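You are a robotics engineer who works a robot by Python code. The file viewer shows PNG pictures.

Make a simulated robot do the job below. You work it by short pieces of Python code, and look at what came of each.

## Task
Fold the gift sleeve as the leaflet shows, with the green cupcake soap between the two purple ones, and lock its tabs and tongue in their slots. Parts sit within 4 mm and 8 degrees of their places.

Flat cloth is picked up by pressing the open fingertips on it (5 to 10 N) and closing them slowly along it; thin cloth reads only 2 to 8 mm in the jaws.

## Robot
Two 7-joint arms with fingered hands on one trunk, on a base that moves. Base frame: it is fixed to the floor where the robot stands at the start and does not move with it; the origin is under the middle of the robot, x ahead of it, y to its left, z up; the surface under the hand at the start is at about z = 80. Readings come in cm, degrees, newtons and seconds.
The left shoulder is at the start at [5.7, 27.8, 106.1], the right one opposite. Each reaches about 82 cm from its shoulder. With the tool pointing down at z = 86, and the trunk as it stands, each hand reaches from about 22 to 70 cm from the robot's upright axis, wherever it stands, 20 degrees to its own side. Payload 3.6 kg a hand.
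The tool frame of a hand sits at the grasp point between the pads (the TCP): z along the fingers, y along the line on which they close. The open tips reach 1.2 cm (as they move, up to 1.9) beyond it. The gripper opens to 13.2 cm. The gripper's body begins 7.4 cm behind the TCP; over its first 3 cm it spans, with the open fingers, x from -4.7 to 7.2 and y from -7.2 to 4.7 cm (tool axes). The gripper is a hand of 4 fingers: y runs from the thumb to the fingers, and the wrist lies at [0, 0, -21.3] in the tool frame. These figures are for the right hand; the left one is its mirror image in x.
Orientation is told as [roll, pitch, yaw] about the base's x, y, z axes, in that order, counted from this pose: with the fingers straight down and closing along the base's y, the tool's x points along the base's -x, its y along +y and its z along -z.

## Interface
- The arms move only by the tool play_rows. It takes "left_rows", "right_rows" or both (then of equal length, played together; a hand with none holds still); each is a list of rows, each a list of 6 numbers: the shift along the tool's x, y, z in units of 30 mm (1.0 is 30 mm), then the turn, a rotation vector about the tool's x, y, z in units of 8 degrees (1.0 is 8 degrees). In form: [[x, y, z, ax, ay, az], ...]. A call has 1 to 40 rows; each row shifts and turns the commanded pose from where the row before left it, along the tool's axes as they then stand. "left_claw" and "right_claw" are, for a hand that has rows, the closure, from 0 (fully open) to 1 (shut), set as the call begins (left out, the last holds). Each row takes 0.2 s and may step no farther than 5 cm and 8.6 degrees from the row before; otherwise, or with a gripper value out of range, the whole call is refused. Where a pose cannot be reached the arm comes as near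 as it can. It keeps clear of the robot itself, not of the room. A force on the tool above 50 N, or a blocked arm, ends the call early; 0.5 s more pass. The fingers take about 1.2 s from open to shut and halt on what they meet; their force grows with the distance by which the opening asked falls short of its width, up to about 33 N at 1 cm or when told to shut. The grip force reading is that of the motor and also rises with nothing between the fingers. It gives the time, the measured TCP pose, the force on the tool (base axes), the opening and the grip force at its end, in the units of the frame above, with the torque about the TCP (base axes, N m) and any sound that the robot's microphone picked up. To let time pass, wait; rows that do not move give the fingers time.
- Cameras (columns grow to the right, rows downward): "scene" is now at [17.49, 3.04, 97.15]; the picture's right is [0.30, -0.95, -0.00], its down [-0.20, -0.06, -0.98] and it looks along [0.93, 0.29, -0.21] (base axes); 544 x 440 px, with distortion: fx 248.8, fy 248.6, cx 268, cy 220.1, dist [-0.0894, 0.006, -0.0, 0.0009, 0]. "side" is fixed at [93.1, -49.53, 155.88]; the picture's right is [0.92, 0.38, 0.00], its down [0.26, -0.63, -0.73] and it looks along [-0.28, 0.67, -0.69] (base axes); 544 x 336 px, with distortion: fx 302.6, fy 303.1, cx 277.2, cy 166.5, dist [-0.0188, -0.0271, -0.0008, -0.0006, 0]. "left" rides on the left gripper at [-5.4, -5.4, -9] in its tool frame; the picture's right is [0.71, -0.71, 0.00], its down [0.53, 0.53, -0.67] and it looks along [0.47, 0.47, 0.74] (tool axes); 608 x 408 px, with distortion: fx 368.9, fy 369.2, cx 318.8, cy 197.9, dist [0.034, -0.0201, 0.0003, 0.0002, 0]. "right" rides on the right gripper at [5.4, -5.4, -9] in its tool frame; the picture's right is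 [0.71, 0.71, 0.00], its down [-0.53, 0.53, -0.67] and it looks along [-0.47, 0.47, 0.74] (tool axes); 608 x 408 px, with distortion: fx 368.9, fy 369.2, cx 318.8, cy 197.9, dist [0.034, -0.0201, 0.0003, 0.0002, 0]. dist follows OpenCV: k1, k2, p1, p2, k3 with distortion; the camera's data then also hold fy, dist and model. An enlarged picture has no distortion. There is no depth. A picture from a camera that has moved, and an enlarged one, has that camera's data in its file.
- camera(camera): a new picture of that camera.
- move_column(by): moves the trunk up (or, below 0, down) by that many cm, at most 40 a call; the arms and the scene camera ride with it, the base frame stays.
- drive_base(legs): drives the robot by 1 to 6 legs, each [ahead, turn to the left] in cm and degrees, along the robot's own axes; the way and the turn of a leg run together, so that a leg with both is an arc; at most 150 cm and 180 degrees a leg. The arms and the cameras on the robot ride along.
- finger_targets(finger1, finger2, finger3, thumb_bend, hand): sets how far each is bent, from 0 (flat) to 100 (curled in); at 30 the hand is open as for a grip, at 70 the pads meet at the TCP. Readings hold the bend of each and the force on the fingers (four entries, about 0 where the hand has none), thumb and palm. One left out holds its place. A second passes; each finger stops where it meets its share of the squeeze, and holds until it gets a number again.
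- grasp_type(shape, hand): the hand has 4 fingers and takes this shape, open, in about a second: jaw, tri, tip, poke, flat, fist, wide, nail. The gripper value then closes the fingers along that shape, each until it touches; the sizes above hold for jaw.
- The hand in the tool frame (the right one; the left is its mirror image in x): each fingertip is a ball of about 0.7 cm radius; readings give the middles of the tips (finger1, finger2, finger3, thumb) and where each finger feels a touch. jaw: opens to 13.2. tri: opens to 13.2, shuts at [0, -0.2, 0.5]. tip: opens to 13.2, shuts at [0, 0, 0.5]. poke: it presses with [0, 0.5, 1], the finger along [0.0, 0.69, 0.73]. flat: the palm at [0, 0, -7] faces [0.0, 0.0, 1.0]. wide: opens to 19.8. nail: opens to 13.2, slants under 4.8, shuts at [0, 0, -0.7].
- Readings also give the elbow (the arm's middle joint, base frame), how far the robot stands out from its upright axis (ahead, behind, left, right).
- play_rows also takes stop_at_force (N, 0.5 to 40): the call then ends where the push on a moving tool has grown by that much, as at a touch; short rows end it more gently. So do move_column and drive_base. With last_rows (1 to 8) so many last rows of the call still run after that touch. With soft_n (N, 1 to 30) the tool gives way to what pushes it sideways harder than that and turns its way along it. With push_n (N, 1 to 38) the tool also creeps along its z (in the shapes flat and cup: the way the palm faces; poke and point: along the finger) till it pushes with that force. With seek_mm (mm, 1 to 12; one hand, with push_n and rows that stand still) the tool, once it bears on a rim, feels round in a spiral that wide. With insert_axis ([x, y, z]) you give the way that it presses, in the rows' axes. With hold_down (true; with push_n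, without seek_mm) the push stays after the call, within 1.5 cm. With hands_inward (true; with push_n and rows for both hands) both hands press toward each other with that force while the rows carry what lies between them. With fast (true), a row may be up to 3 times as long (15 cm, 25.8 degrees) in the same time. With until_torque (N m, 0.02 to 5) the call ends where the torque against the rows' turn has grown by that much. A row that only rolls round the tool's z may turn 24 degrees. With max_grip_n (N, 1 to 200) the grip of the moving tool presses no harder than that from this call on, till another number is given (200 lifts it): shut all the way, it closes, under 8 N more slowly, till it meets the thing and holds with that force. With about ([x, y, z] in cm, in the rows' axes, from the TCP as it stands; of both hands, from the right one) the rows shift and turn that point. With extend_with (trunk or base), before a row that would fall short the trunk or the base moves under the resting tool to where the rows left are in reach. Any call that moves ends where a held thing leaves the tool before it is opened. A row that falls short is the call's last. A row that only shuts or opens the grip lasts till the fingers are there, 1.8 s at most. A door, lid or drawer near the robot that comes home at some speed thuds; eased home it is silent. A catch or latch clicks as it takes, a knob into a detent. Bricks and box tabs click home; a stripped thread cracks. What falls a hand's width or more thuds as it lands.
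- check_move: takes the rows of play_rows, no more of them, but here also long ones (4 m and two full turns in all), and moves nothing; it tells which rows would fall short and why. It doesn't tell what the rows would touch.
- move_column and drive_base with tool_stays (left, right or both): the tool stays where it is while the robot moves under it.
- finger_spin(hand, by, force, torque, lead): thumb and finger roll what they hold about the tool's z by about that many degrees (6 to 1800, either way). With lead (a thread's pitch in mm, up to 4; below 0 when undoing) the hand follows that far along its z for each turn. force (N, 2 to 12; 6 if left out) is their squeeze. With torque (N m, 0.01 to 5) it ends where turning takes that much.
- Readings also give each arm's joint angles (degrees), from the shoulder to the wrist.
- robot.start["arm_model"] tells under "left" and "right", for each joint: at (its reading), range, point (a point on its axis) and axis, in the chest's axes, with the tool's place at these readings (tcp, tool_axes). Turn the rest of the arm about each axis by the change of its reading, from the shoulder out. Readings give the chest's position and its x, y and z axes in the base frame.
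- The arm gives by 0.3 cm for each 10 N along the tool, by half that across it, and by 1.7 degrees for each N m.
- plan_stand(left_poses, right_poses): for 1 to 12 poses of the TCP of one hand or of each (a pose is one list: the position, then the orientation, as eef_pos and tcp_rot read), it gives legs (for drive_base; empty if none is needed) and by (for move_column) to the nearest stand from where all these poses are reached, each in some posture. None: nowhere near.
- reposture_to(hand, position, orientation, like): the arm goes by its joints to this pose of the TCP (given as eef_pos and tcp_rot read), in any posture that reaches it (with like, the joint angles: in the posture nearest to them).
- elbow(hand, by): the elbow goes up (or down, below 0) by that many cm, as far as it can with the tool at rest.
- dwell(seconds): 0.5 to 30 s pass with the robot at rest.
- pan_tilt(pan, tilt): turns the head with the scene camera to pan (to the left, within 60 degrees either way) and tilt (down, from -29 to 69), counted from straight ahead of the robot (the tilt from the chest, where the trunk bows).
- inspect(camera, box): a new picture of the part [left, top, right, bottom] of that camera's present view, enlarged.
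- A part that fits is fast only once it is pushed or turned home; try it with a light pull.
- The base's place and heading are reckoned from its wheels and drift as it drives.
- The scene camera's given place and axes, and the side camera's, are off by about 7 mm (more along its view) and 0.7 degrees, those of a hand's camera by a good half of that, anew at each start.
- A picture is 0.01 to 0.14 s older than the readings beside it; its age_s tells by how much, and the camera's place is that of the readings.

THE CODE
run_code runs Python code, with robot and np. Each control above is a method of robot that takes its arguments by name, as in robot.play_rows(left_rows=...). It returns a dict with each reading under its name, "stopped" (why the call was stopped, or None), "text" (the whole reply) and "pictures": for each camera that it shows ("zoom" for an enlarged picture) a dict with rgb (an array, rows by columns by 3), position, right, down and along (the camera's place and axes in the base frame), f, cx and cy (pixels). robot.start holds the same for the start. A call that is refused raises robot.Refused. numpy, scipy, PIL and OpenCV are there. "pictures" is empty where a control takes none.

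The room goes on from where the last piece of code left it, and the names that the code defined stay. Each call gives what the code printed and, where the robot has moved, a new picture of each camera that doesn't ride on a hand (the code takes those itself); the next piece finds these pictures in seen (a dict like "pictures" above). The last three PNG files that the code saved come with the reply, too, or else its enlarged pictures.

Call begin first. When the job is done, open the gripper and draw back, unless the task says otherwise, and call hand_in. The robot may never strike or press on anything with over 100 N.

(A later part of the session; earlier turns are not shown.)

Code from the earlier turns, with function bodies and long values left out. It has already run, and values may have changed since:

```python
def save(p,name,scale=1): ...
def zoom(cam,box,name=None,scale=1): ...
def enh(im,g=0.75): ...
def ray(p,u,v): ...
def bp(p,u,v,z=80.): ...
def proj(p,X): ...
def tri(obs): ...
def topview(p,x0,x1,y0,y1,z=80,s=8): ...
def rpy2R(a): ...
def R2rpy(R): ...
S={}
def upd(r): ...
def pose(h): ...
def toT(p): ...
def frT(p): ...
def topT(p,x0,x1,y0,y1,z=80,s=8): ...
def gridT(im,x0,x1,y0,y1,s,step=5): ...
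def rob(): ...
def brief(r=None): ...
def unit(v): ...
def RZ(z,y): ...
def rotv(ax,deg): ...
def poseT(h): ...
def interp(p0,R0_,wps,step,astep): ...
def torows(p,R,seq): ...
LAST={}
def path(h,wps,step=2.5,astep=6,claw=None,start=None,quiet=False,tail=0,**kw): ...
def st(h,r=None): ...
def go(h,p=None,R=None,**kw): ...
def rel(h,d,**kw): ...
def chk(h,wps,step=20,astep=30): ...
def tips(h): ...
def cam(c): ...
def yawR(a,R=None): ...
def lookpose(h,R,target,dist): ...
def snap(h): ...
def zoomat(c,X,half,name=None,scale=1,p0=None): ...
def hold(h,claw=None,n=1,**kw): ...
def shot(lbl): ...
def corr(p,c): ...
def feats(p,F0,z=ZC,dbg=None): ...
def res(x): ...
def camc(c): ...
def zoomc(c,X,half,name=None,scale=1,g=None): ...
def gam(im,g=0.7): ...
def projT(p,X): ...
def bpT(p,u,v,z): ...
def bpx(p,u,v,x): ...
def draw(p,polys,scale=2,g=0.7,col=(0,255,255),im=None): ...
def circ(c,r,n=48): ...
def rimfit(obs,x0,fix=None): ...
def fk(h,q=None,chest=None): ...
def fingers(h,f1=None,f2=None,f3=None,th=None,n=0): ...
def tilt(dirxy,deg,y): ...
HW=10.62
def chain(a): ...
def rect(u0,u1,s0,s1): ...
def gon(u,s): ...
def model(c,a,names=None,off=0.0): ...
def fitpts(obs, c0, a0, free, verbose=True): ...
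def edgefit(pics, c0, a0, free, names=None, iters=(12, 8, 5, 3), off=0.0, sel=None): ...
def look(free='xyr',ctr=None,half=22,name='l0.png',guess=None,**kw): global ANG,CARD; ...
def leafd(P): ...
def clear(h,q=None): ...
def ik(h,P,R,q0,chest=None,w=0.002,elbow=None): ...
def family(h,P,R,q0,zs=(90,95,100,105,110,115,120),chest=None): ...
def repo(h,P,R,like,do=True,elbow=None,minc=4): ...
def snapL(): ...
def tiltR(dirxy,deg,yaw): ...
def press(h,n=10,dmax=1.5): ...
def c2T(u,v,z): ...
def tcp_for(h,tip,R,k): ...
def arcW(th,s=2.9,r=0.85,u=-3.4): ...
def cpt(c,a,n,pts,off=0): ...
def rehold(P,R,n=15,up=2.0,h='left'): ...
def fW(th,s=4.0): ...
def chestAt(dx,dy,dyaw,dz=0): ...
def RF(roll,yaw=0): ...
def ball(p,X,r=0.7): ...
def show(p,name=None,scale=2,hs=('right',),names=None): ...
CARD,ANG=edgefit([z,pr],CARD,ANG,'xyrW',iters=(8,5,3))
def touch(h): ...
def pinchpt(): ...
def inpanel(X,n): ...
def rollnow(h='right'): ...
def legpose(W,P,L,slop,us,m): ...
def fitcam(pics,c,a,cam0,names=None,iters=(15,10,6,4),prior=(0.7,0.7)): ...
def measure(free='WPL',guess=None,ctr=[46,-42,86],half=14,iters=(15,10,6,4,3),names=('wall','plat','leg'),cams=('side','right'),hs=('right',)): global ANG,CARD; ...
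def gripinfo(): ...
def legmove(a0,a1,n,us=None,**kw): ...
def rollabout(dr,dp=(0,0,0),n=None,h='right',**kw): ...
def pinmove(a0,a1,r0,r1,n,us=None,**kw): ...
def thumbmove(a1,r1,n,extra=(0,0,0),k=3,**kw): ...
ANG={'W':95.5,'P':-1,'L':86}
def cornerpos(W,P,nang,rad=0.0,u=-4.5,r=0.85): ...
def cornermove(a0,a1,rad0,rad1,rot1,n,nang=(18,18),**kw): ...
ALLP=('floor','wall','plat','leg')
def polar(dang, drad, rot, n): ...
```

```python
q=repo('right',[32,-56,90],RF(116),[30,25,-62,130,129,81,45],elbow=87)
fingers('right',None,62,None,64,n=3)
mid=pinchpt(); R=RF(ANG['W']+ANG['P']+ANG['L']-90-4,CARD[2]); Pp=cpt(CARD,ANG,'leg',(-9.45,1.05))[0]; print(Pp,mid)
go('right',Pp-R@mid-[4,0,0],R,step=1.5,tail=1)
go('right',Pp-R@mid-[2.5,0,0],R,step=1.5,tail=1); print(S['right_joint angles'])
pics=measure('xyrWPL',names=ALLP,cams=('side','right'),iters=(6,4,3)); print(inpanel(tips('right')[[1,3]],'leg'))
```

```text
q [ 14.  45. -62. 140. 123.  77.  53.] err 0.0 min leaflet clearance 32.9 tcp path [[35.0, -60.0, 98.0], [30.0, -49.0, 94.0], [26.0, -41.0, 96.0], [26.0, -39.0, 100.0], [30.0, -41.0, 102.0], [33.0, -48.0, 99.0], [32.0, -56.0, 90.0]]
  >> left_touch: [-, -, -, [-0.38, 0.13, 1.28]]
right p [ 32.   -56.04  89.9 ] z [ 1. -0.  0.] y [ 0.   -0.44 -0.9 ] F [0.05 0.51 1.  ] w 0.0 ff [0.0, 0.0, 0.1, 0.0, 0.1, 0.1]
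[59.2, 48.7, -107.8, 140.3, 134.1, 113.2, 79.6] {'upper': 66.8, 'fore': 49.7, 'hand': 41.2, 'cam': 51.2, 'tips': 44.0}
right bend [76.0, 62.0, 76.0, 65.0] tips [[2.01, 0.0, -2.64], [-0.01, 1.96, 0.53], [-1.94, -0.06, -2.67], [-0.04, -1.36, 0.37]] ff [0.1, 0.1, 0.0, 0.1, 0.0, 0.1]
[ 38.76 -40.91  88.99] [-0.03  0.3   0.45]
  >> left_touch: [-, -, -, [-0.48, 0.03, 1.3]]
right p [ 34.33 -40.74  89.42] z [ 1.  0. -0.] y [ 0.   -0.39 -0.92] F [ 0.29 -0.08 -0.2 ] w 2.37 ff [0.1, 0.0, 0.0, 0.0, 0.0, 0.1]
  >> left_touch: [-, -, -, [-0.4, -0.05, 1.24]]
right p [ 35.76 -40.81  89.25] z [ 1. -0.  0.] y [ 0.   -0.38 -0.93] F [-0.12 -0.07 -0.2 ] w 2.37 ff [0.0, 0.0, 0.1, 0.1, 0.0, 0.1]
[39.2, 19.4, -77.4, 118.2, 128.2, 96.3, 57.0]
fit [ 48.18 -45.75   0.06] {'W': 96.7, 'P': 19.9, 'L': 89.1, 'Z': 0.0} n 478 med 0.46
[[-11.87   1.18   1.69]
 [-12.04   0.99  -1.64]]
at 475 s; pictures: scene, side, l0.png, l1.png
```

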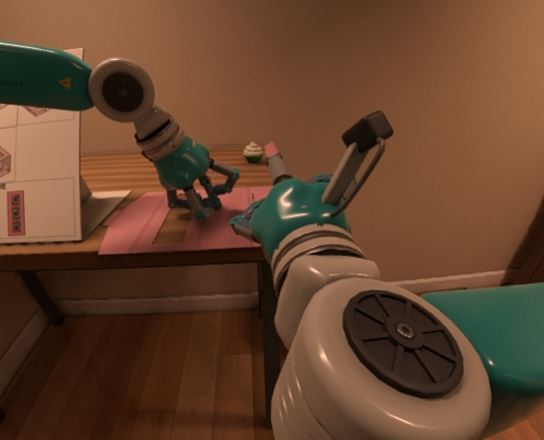

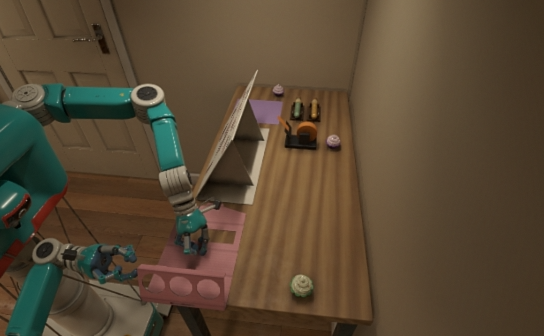

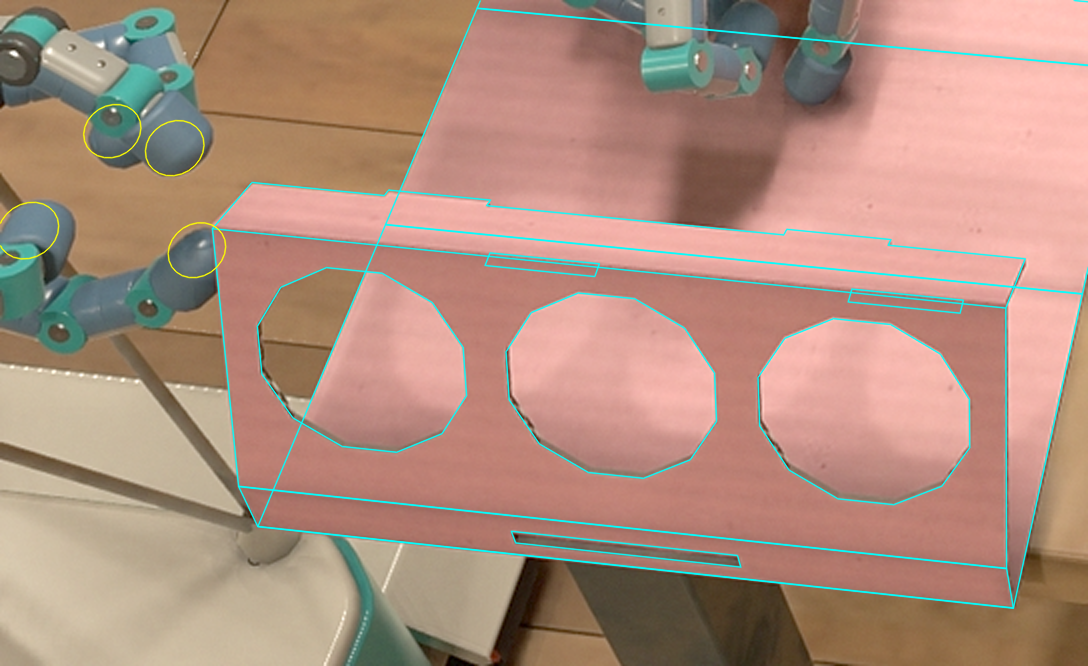

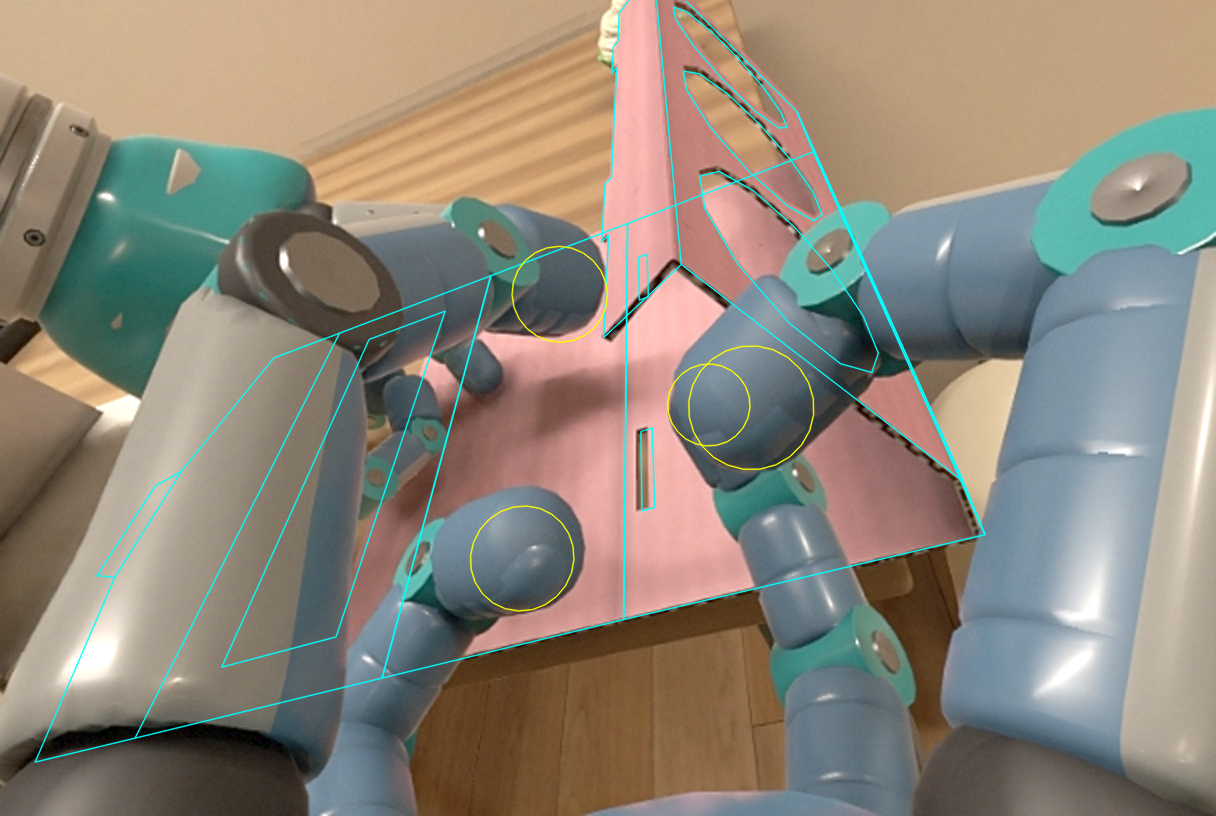

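```python
CARD=[48.2,-45.66,0.03]; ANG={'W':93.4,'P':23.3,'L':89.3}
go('right',Pp-R@mid,R,step=0.6,tail=2)
fingers('right',None,68,None,69,n=1)
fingers('right',None,80,None,76,n=3); st('right',LAST['r'])
gripinfo()
```

```text
>> left_touch: [-, -, -, [-0.42, -0.07, 1.26]]
right p [ 38.28 -40.76  89.32] z [ 1. -0. -0.] y [-0.   -0.38 -0.93] F [0.43 0.39 0.2 ] w 2.37 ff [0.1, 0.1, 0.1, 0.1, 0.0, 0.1]
right bend [76.0, 68.0, 76.0, 70.0] tips [[2.01, 0.0, -2.64], [0.05, 0.98, 0.56], [-1.94, -0.06, -2.67], [0.03, -0.6, 0.44]] ff [0.0, 0.0, 0.0, 0.1, 0.1, 0.1]
right bend [76.0, 69.0, 76.0, 76.0] tips [[2.01, 0.0, -2.64], [-0.09, 0.86, 0.4], [-1.94, -0.06, -2.67], [-0.02, -0.07, 0.16]] ff [0.0, 13.9, 0.0, 0.1, 17.7, 0.1]
  >> left_touch: [-, -, -, [-0.41, 0.05, 1.23]]
  >> right_touch: [-, [-0.13, 0.53, 0.41], -, [0.03, 0.36, 0.19]]
right p [ 38.44 -40.77  89.43] z [ 1. -0.  0.] y [ 0.   -0.38 -0.93] F [2.29 1.41 3.6 ] w 1.96 ff [0.0, 13.9, 0.0, 0.1, 17.7, 0.1]
tips in leg [[-9.35, 1.14, 0.39], [-9.6, 1.01, -0.53]] roll 112.1 slop -3.9 F [1.74 1.6  3.41] tq [-0.06  0.04  0.03] [-0.09, 0.86, 0.4] [-0.02, -0.07, 0.16]
at 480 s; pictures: scene, side
```

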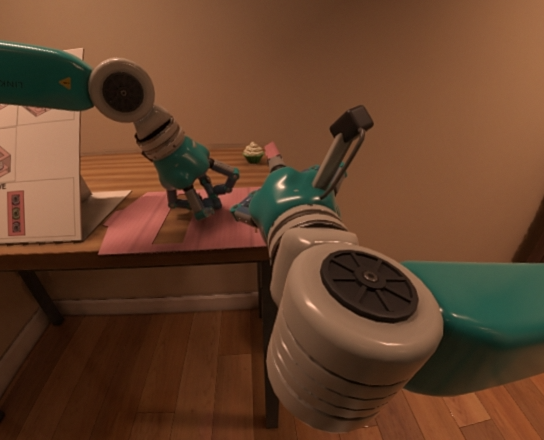

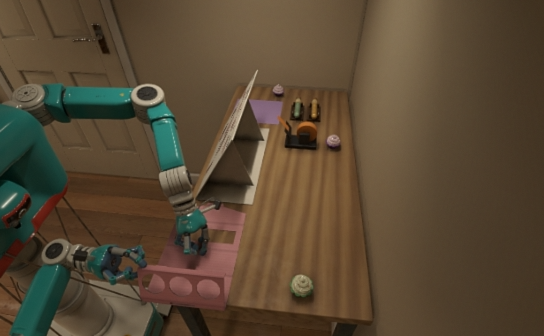

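```python
US=np.array([-9.47,1.07])
pinmove([93.4,23.3,90],[108,42,92],112,147,12,us=US)
pics=measure('xyrZWPL',{'W':110,'P':38,'L':95,'Z':0},names=ALLP); gripinfo()
pinmove([108,42,92],[100,66,92],147,163,10,us=US)
pics=measure('xyrZWPL',{'W':103,'P':62,'L':97,'Z':0},names=ALLP); gripinfo(); print(S['right_joint angles'])
```

```text
>> left_touch: [-, -, -, [-0.39, 0.02, 1.3]]
  >> right_touch: [-, [-0.06, 0.53, 0.38], -, [0.15, 0.35, 0.18]]
right p [ 38.36 -37.12  85.44] z [1.   0.01 0.  ] y [ 0.01 -0.84 -0.55] F [2.12 3.65 3.7 ] w 1.97 ff [0.1, 13.2, 0.0, 0.1, 18.3, 0.0]
fit [ 48.16 -45.61  -0.03] {'W': 109.1, 'P': 40.2, 'L': 90.7, 'Z': -0.1} n 503 med 0.5
tips in leg [[-9.4, 1.19, 0.55], [-9.64, 1.08, -0.38]] roll 146.9 slop -3.0 F [2.93 4.17 3.4 ] tq [-0.06 -0.   -0.02] [-0.09, 0.86, 0.4] [-0.02, -0.07, 0.16]
  >> left_touch: [-, -, -, [-0.4, 0.01, 1.26]]
  >> right_touch: [-, [-0.1, 0.56, 0.34], -, [0.19, 0.29, 0.28]]
right p [ 38.32 -36.61  83.21] z [ 1.  0. -0.] y [ 0.   -0.96 -0.29] F [3.04 5.36 2.4 ] w 1.97 ff [0.1, 13.3, 0.1, 0.0, 18.4, 0.0]
fit [ 48.18 -45.71   0.08] {'W': 108.0, 'P': 57.0, 'L': 93.6, 'Z': 0.2} n 472 med 0.49
tips in leg [[-9.45, 1.22, 0.48], [-9.69, 1.05, -0.44]] roll 162.9 slop -6.0 F [2.49 4.69 2.49] tq [-0.08  0.   -0.02] [-0.09, 0.86, 0.4] [-0.02, -0.07, 0.16]
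[44.5, 12.7, -84.3, 99.2, 131.4, 94.8, 20.3]
at 488 s; pictures: scene, side, l0.png, l1.png
```

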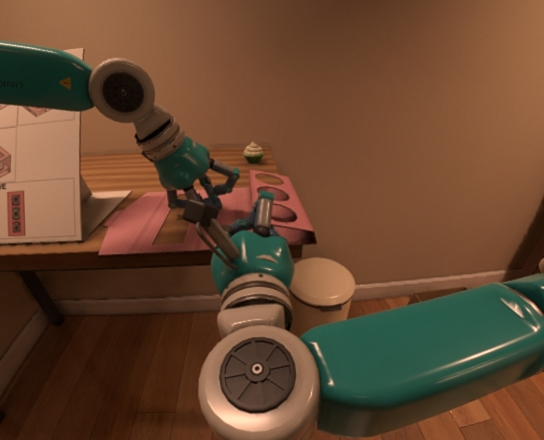

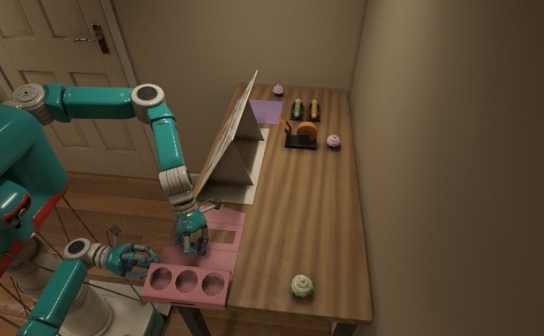

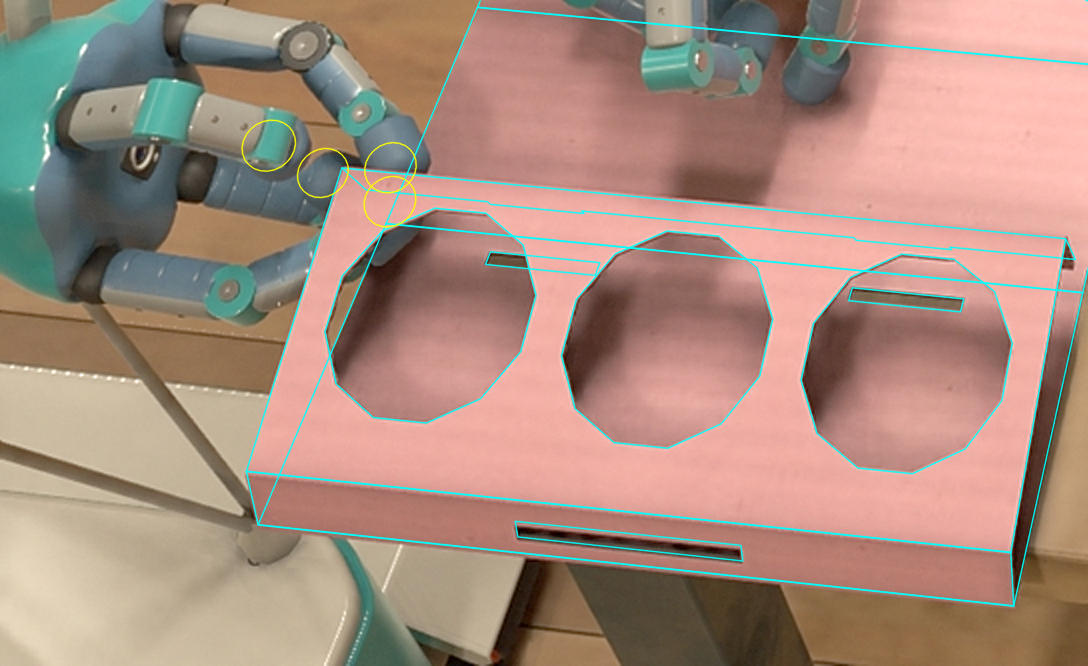

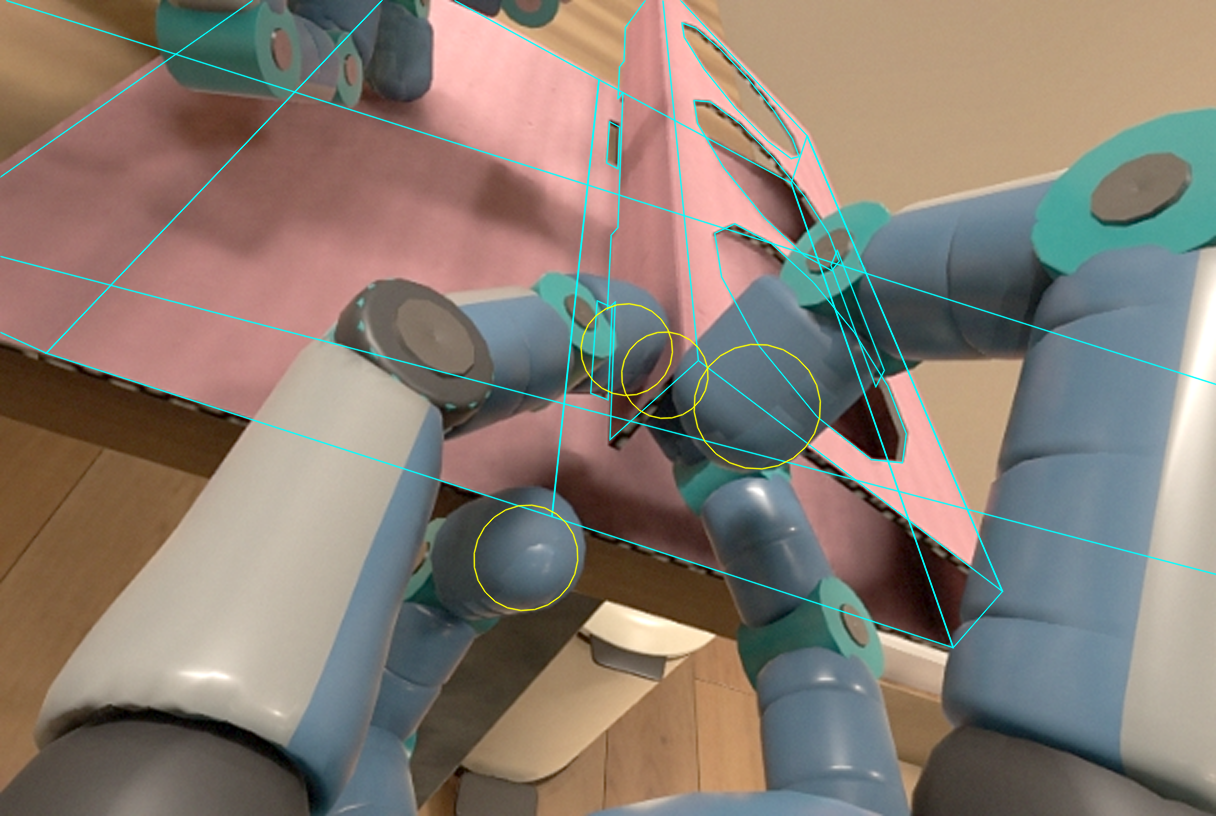

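```python
def tabpos(): return inpanel(cpt(CARD,ANG,'leg',(0,2.24))[0],'floor')[0][1:].round(2)
print(tabpos())
pinmove([108,57,94],[85,86,97],163,171,10,us=US)
pics=measure('xyrZWPL',{'W':92,'P':78,'L':98,'Z':0},names=ALLP); gripinfo(); print(tabpos())
rollabout(2,(0,-0.6,0.0))
pics=measure('xyrZWPL',{'W':ANG['W']-11,'P':ANG['P']+11,'L':ANG['L']+3,'Z':0},names=ALLP); gripinfo(); print(tabpos())
```

```text
[8.98 1.86]
  >> left_touch: [-, -, -, [-0.39, 0.08, 1.23]]
  >> right_touch: [-, [-0.14, 0.49, 0.34], -, [0.08, 0.3, 0.2]]
right p [ 38.34 -37.58  82.51] z [ 1. -0. -0.] y [-0.   -0.99 -0.15] F [0.42 4.25 1.9 ] w 1.96 ff [0.1, 13.7, 0.0, 0.1, 18.3, 0.0]
fit [ 48.2  -46.05   0.11] {'W': 91.2, 'P': 79.6, 'L': 95.6, 'Z': 0.3} n 482 med 0.51
tips in leg [[-9.45, 1.15, 0.55], [-9.69, 0.99, -0.37]] roll 171.2 slop -5.4 F [0.62 5.15 1.6 ] tq [-0.03 -0.   -0.06] [-0.09, 0.86, 0.4] [-0.02, -0.07, 0.16]
[8.26 1.13]
  >> left_touch: [-, -, -, [-0.41, 0.1, 1.29]]
  >> right_touch: [-, [-0.03, 0.43, 0.44], -, [0.09, 0.29, 0.17]]
right p [ 38.47 -37.99  82.35] z [ 1. -0. -0.] y [-0.   -0.99 -0.12] F [1.37 5.02 1.9 ] w 1.96 ff [0.1, 13.3, 0.0, 0.1, 18.5, 0.0]
fit [ 48.21 -45.91   0.22] {'W': 75.5, 'P': 94.5, 'L': 97.9, 'Z': -0.1} n 473 med 0.54
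tips in leg [[-9.32, 1.33, 0.47], [-9.55, 1.18, -0.45]] roll 173.2 slop -4.7 F [1.11 5.26 1.52] tq [-0.02 -0.   -0.05] [-0.09, 0.86, 0.4] [-0.02, -0.07, 0.16]
[7.62 1.16]
at 492 s; pictures: scene, side, l0.png, l1.png
```

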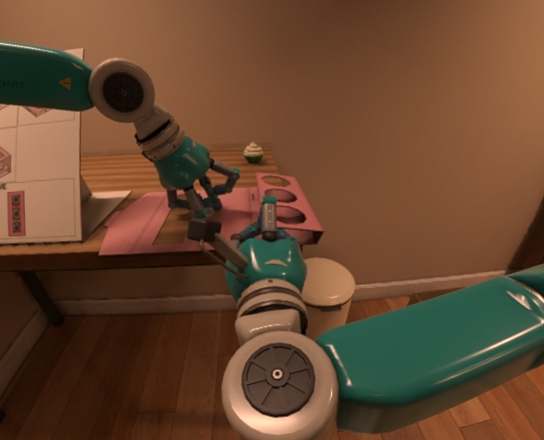

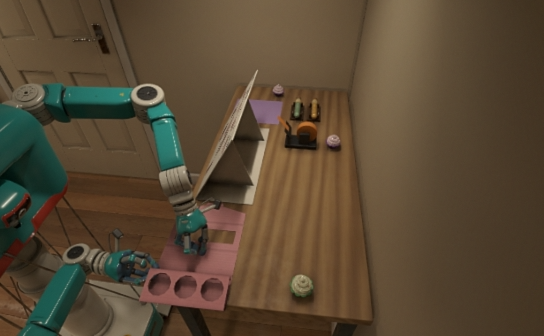

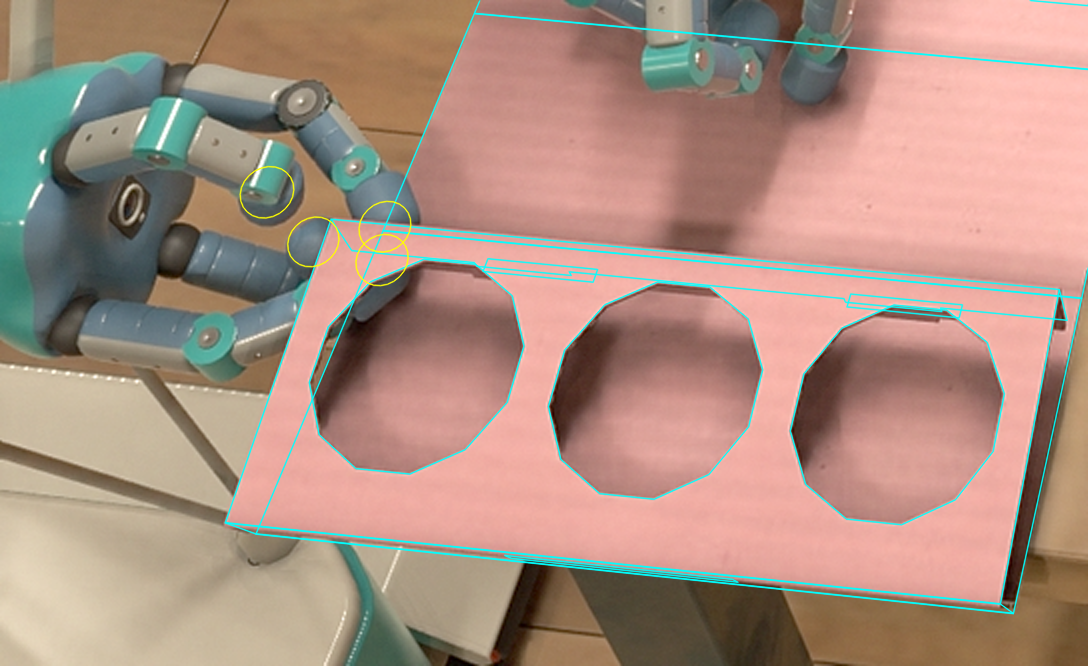

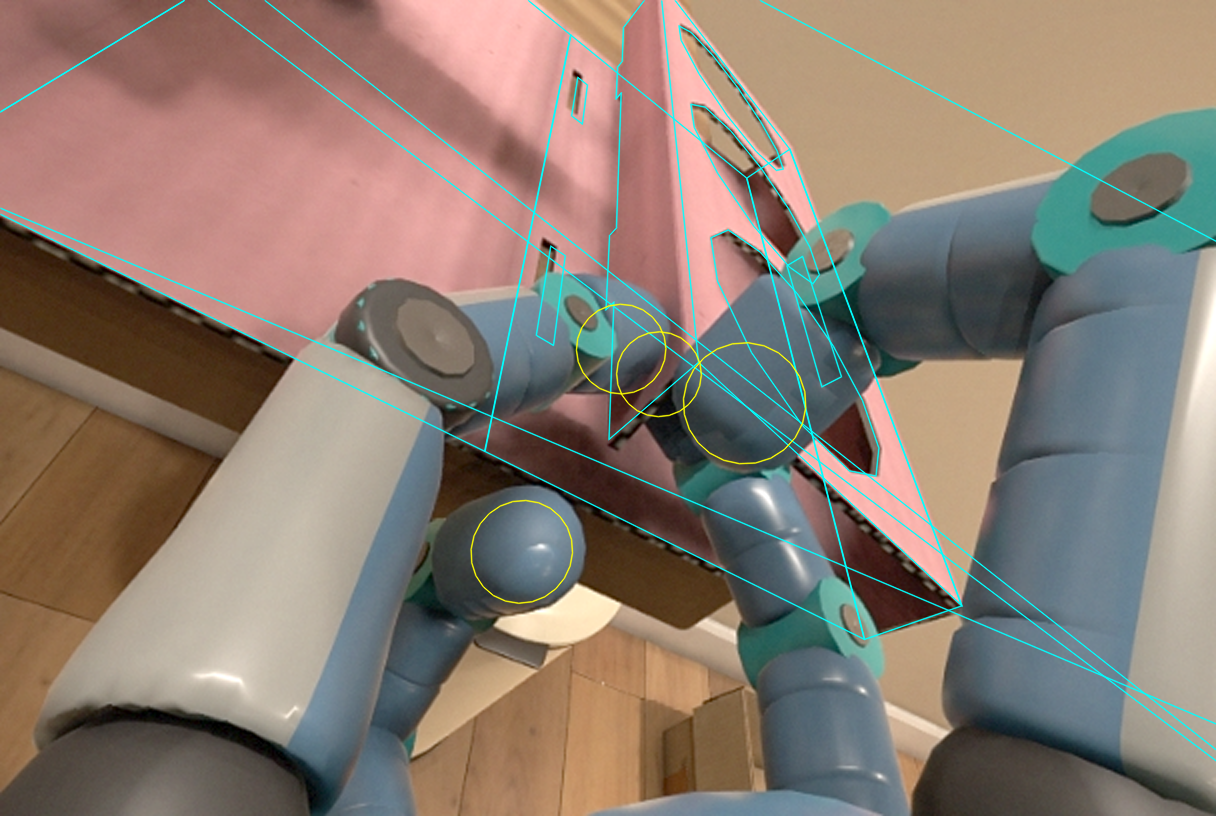

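```python
C3=('side','right','scene'); ALL5=ALLP+('back','top')
pics=measure('xyrZWPL',names=ALL5,cams=C3,ctr=[48,-38,82],iters=(8,6,4,3)); print(tabpos())
rollabout(2,(0,-0.5,-0.35))
pics=measure('xyrZWPL',{'W':ANG['W']-13,'P':ANG['P']+14,'L':ANG['L']+2,'Z':0},names=ALL5,cams=C3,ctr=[48,-38,82],iters=(8,6,4,3)); gripinfo(); print(tabpos())
```

```text
fit [ 48.2  -45.69   0.2 ] {'W': 69.2, 'P': 100.5, 'L': 98.6, 'Z': 0.1} n 831 med 0.51
[7.39 1.14]
  >> left_touch: [-, -, -, [-0.44, 0.05, 1.32]]
  >> right_touch: [-, [-0.07, 0.51, 0.39], -, [0.11, 0.28, 0.22]]
right p [ 38.45 -38.4   82.07] z [ 1. -0. -0.] y [-0.   -1.   -0.08] F [2.13 6.88 1.8 ] w 1.97 ff [0.0, 13.1, 0.0, 0.0, 19.0, 0.0]
fit [ 48.2  -45.69   0.15] {'W': 56.3, 'P': 114.2, 'L': 100.8, 'Z': 0.1} n 823 med 0.74
tips in leg [[-9.33, 1.26, 0.44], [-9.57, 1.09, -0.47]] roll 175.5 slop -5.9 F [1.48 6.53 1.55] tq [-0.04  0.    0.02] [-0.09, 0.86, 0.4] [-0.02, -0.07, 0.16]
[6.88 0.81]
at 493 s; pictures: scene, side, l0.png, l1.png, l2.png
```

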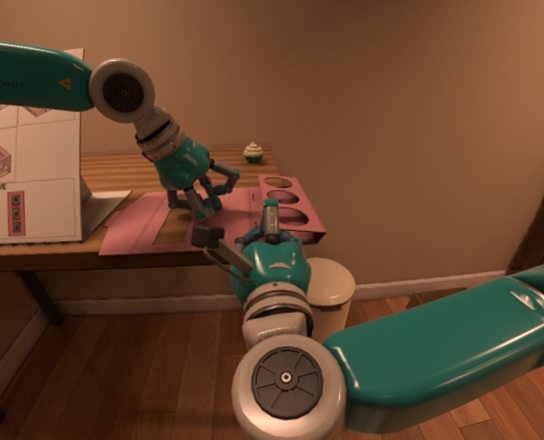

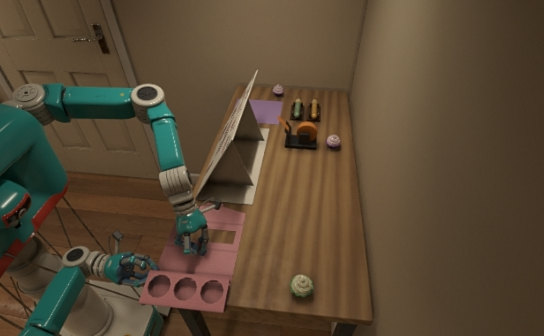

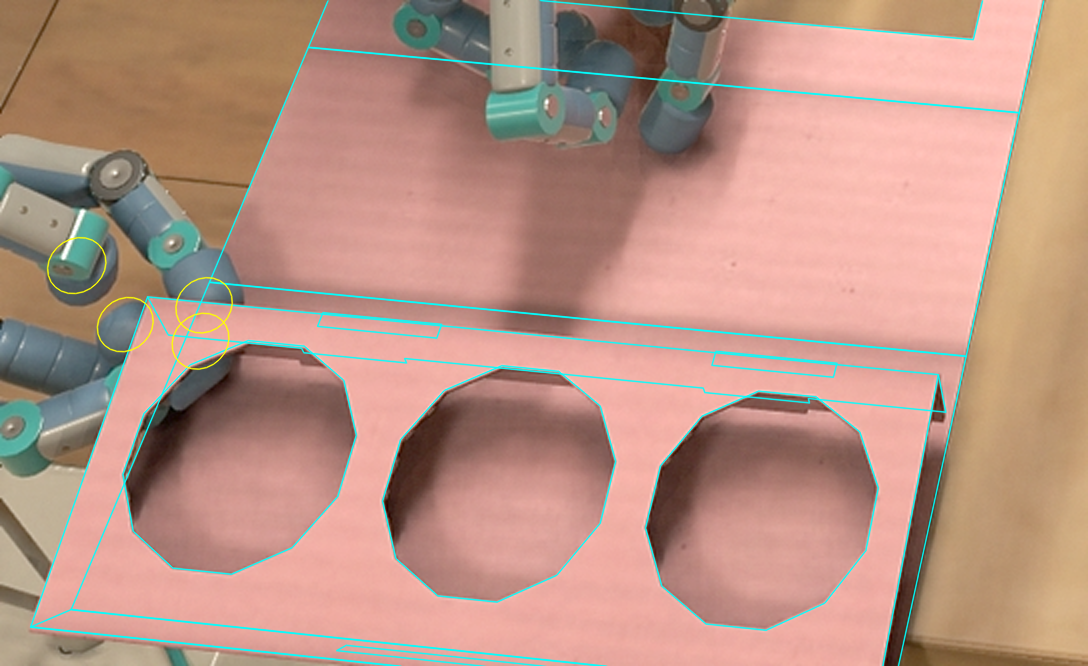

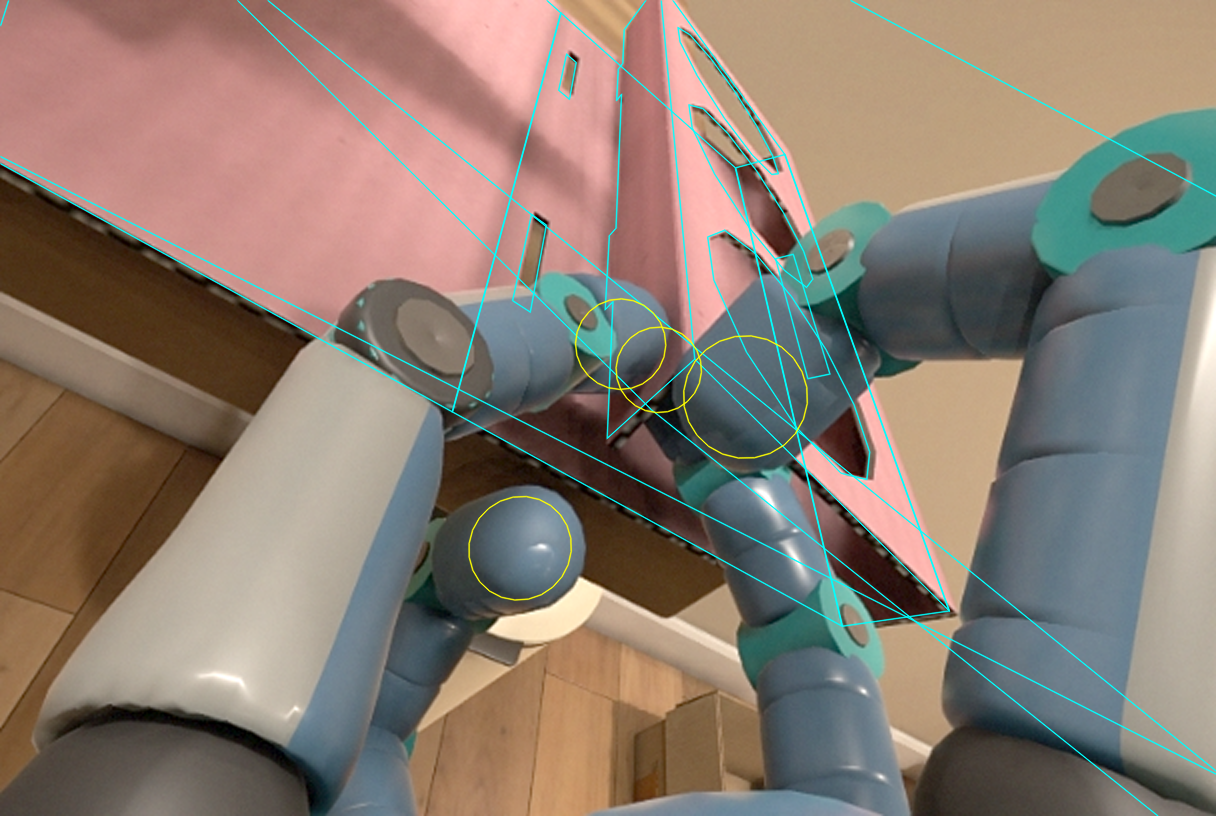

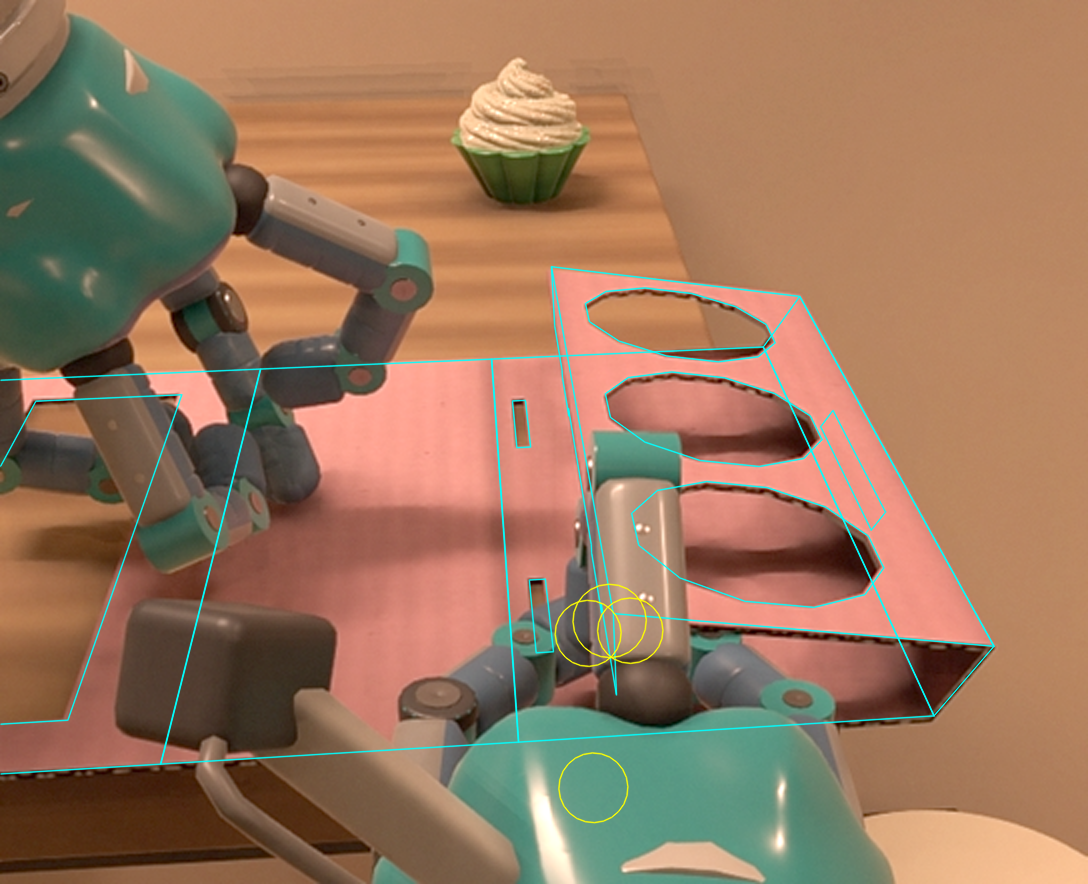

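```python
rollabout(1.5,(0,0.95,-0.1))
pics=measure('xyrZWPL',{'W':87,'P':88,'L':92,'Z':0},names=ALL5,cams=C3,ctr=[48,-38,82],iters=(10,8,6,4,3)); gripinfo(); print(tabpos())
```

```text
>> left_touch: [-, -, -, [-0.39, 0.06, 1.33]]
  >> right_touch: [-, [-0.15, 0.51, 0.53], -, [0.08, 0.43, 0.23]]
right p [ 38.42 -37.75  81.86] z [ 1.   -0.   -0.01] y [-0.   -1.   -0.06] F [-1.37  2.8  -0.2 ] w 1.95 ff [0.0, 14.9, 0.0, 0.1, 17.0, 0.1]
fit [ 48.2  -45.68   0.26] {'W': 71.0, 'P': 102.8, 'L': 69.3, 'Z': 0.1} n 825 med 0.51
tips in leg [[-9.22, 0.75, 0.97], [-9.6, 1.18, 0.03]] roll 176.7 slop 23.5 F [-0.14  2.22  0.56] tq [-0.   -0.01 -0.09] [0.01, 1.02, 0.53] [-0.01, -0.01, 0.14]
[8.48 0.82]
at 495 s; pictures: scene, side, l0.png, l1.png, l2.png
```

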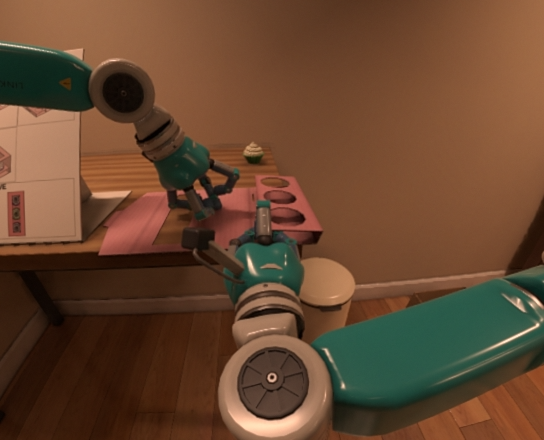

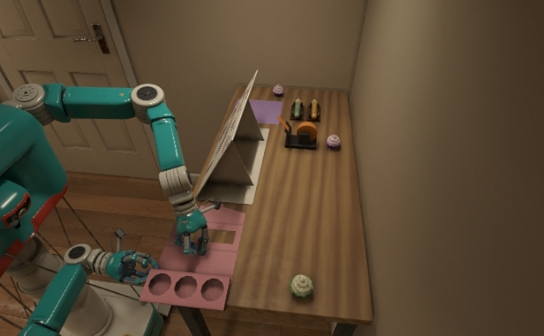

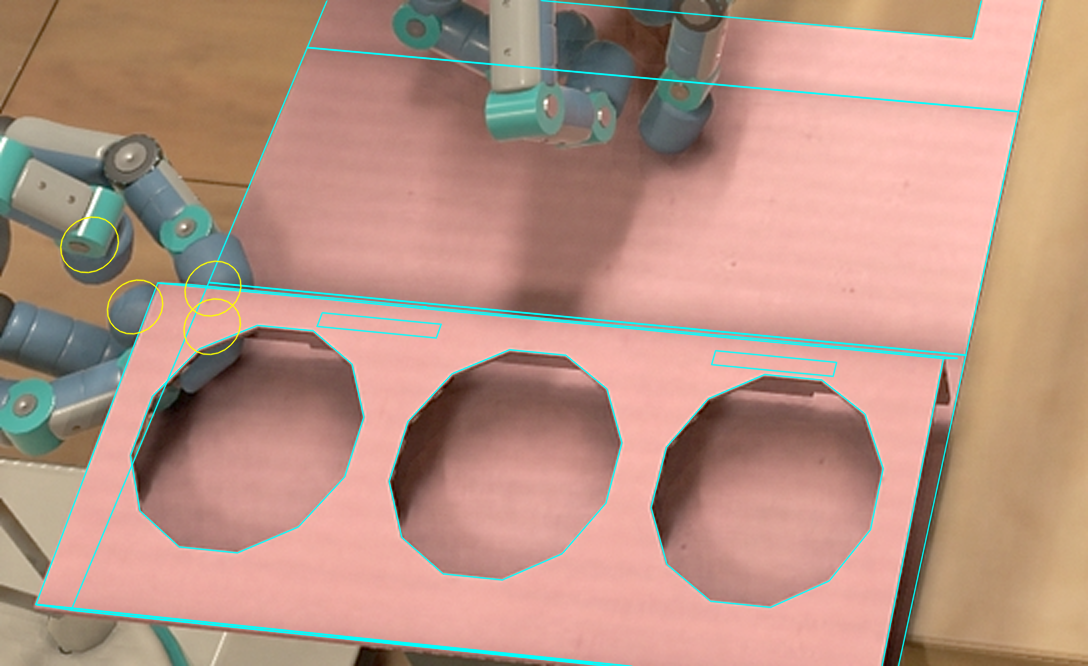

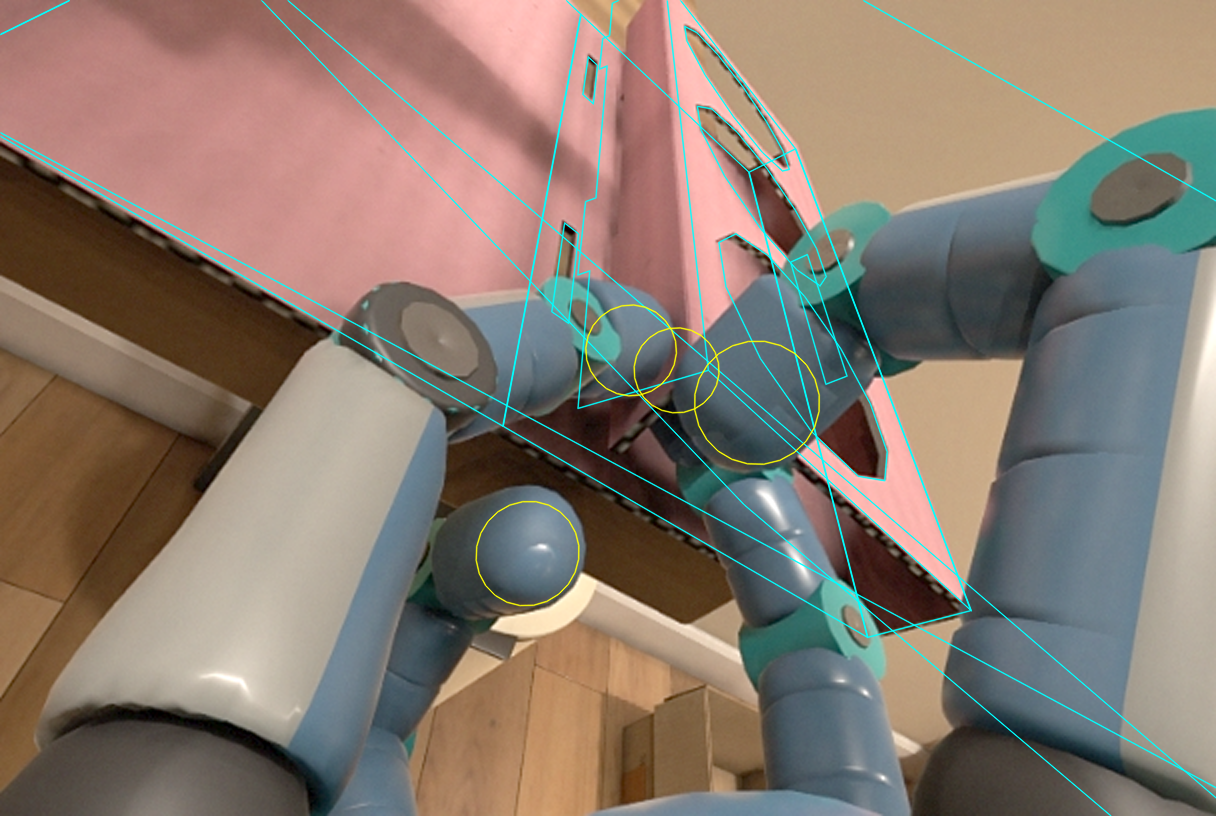

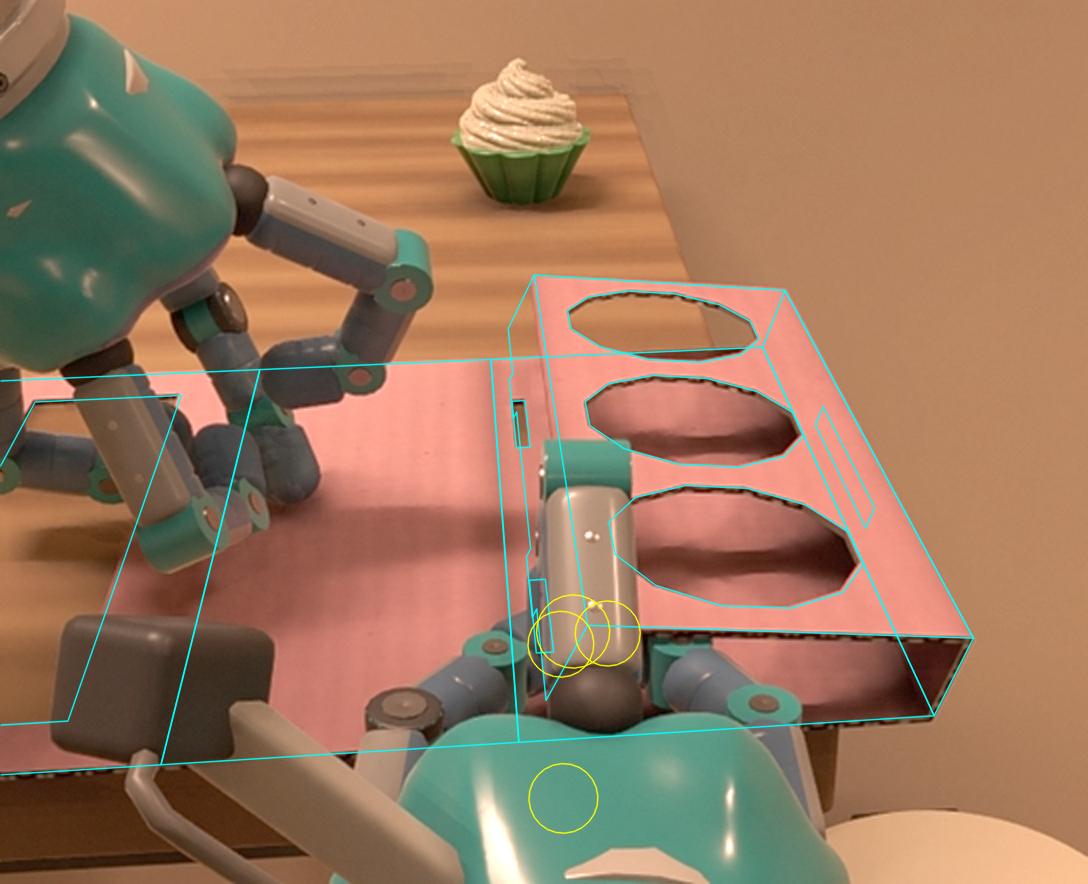

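```python
CARD,ANG=fitpts([(pics[1],'leg',(-HW,2),(614,448))],CARD,{**ANG,'L':98},'L'); print(tabpos())
rollabout(1,(0,0.75,0.0))
def meas2(guess):
    global ANG
    ANG.update(guess)
    pics=measure('xyrWP',names=('floor','wall','plat','back','top'),cams=C3,ctr=[48,-38,82],iters=(10,8,6,4,3))
    tot=rollnow()+90+4; ANG['L']=tot-ANG['W']-ANG['P']
    for i,p in enumerate(pics): show(p,f'l{i}.png',hs=())
    print(ANG,'tab',tabpos(),'F',toT(S['right_mean force']),S['right_fingertips'][1],S['right_fingertips'][3]); return pics
pics=meas2({'W':88,'P':87,'Z':0})
```

```text
[ 48.2  -45.68   0.26] {'W': 71.0, 'P': 102.8, 'L': 96.8, 'Z': 0.1} res [ 0.03 -0.05]
[7.44 0.57]
  >> left_touch: [-, -, -, [-0.36, 0.07, 1.26]]
  >> right_touch: [-, [-0.02, 0.73, 0.5], -, [-0.01, 0.48, 0.17]]
right p [ 38.41 -37.06  81.86] z [ 1.   -0.01 -0.01] y [-0.01 -1.   -0.04] F [-0.63 -0.02  0.4 ] w 1.91 ff [0.0, 15.6, 0.0, 0.0, 15.5, 0.0]
fit [ 48.21 -45.69   0.23] {'W': 87.4, 'P': 87.0, 'L': 96.8, 'Z': 0.0} n 739 med 0.75
{'W': np.float64(87.40658559928322), 'P': np.float64(87.03894027030354), 'L': np.float64(97.2840190127384), 'Z': 0} tab [7.98 0.6 ] F [-1.02  0.18  0.06] [0.01, 1.02, 0.53] [-0.01, 0.09, 0.16]
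at 497 s; pictures: scene, side, l0.png, l1.png, l2.png
```

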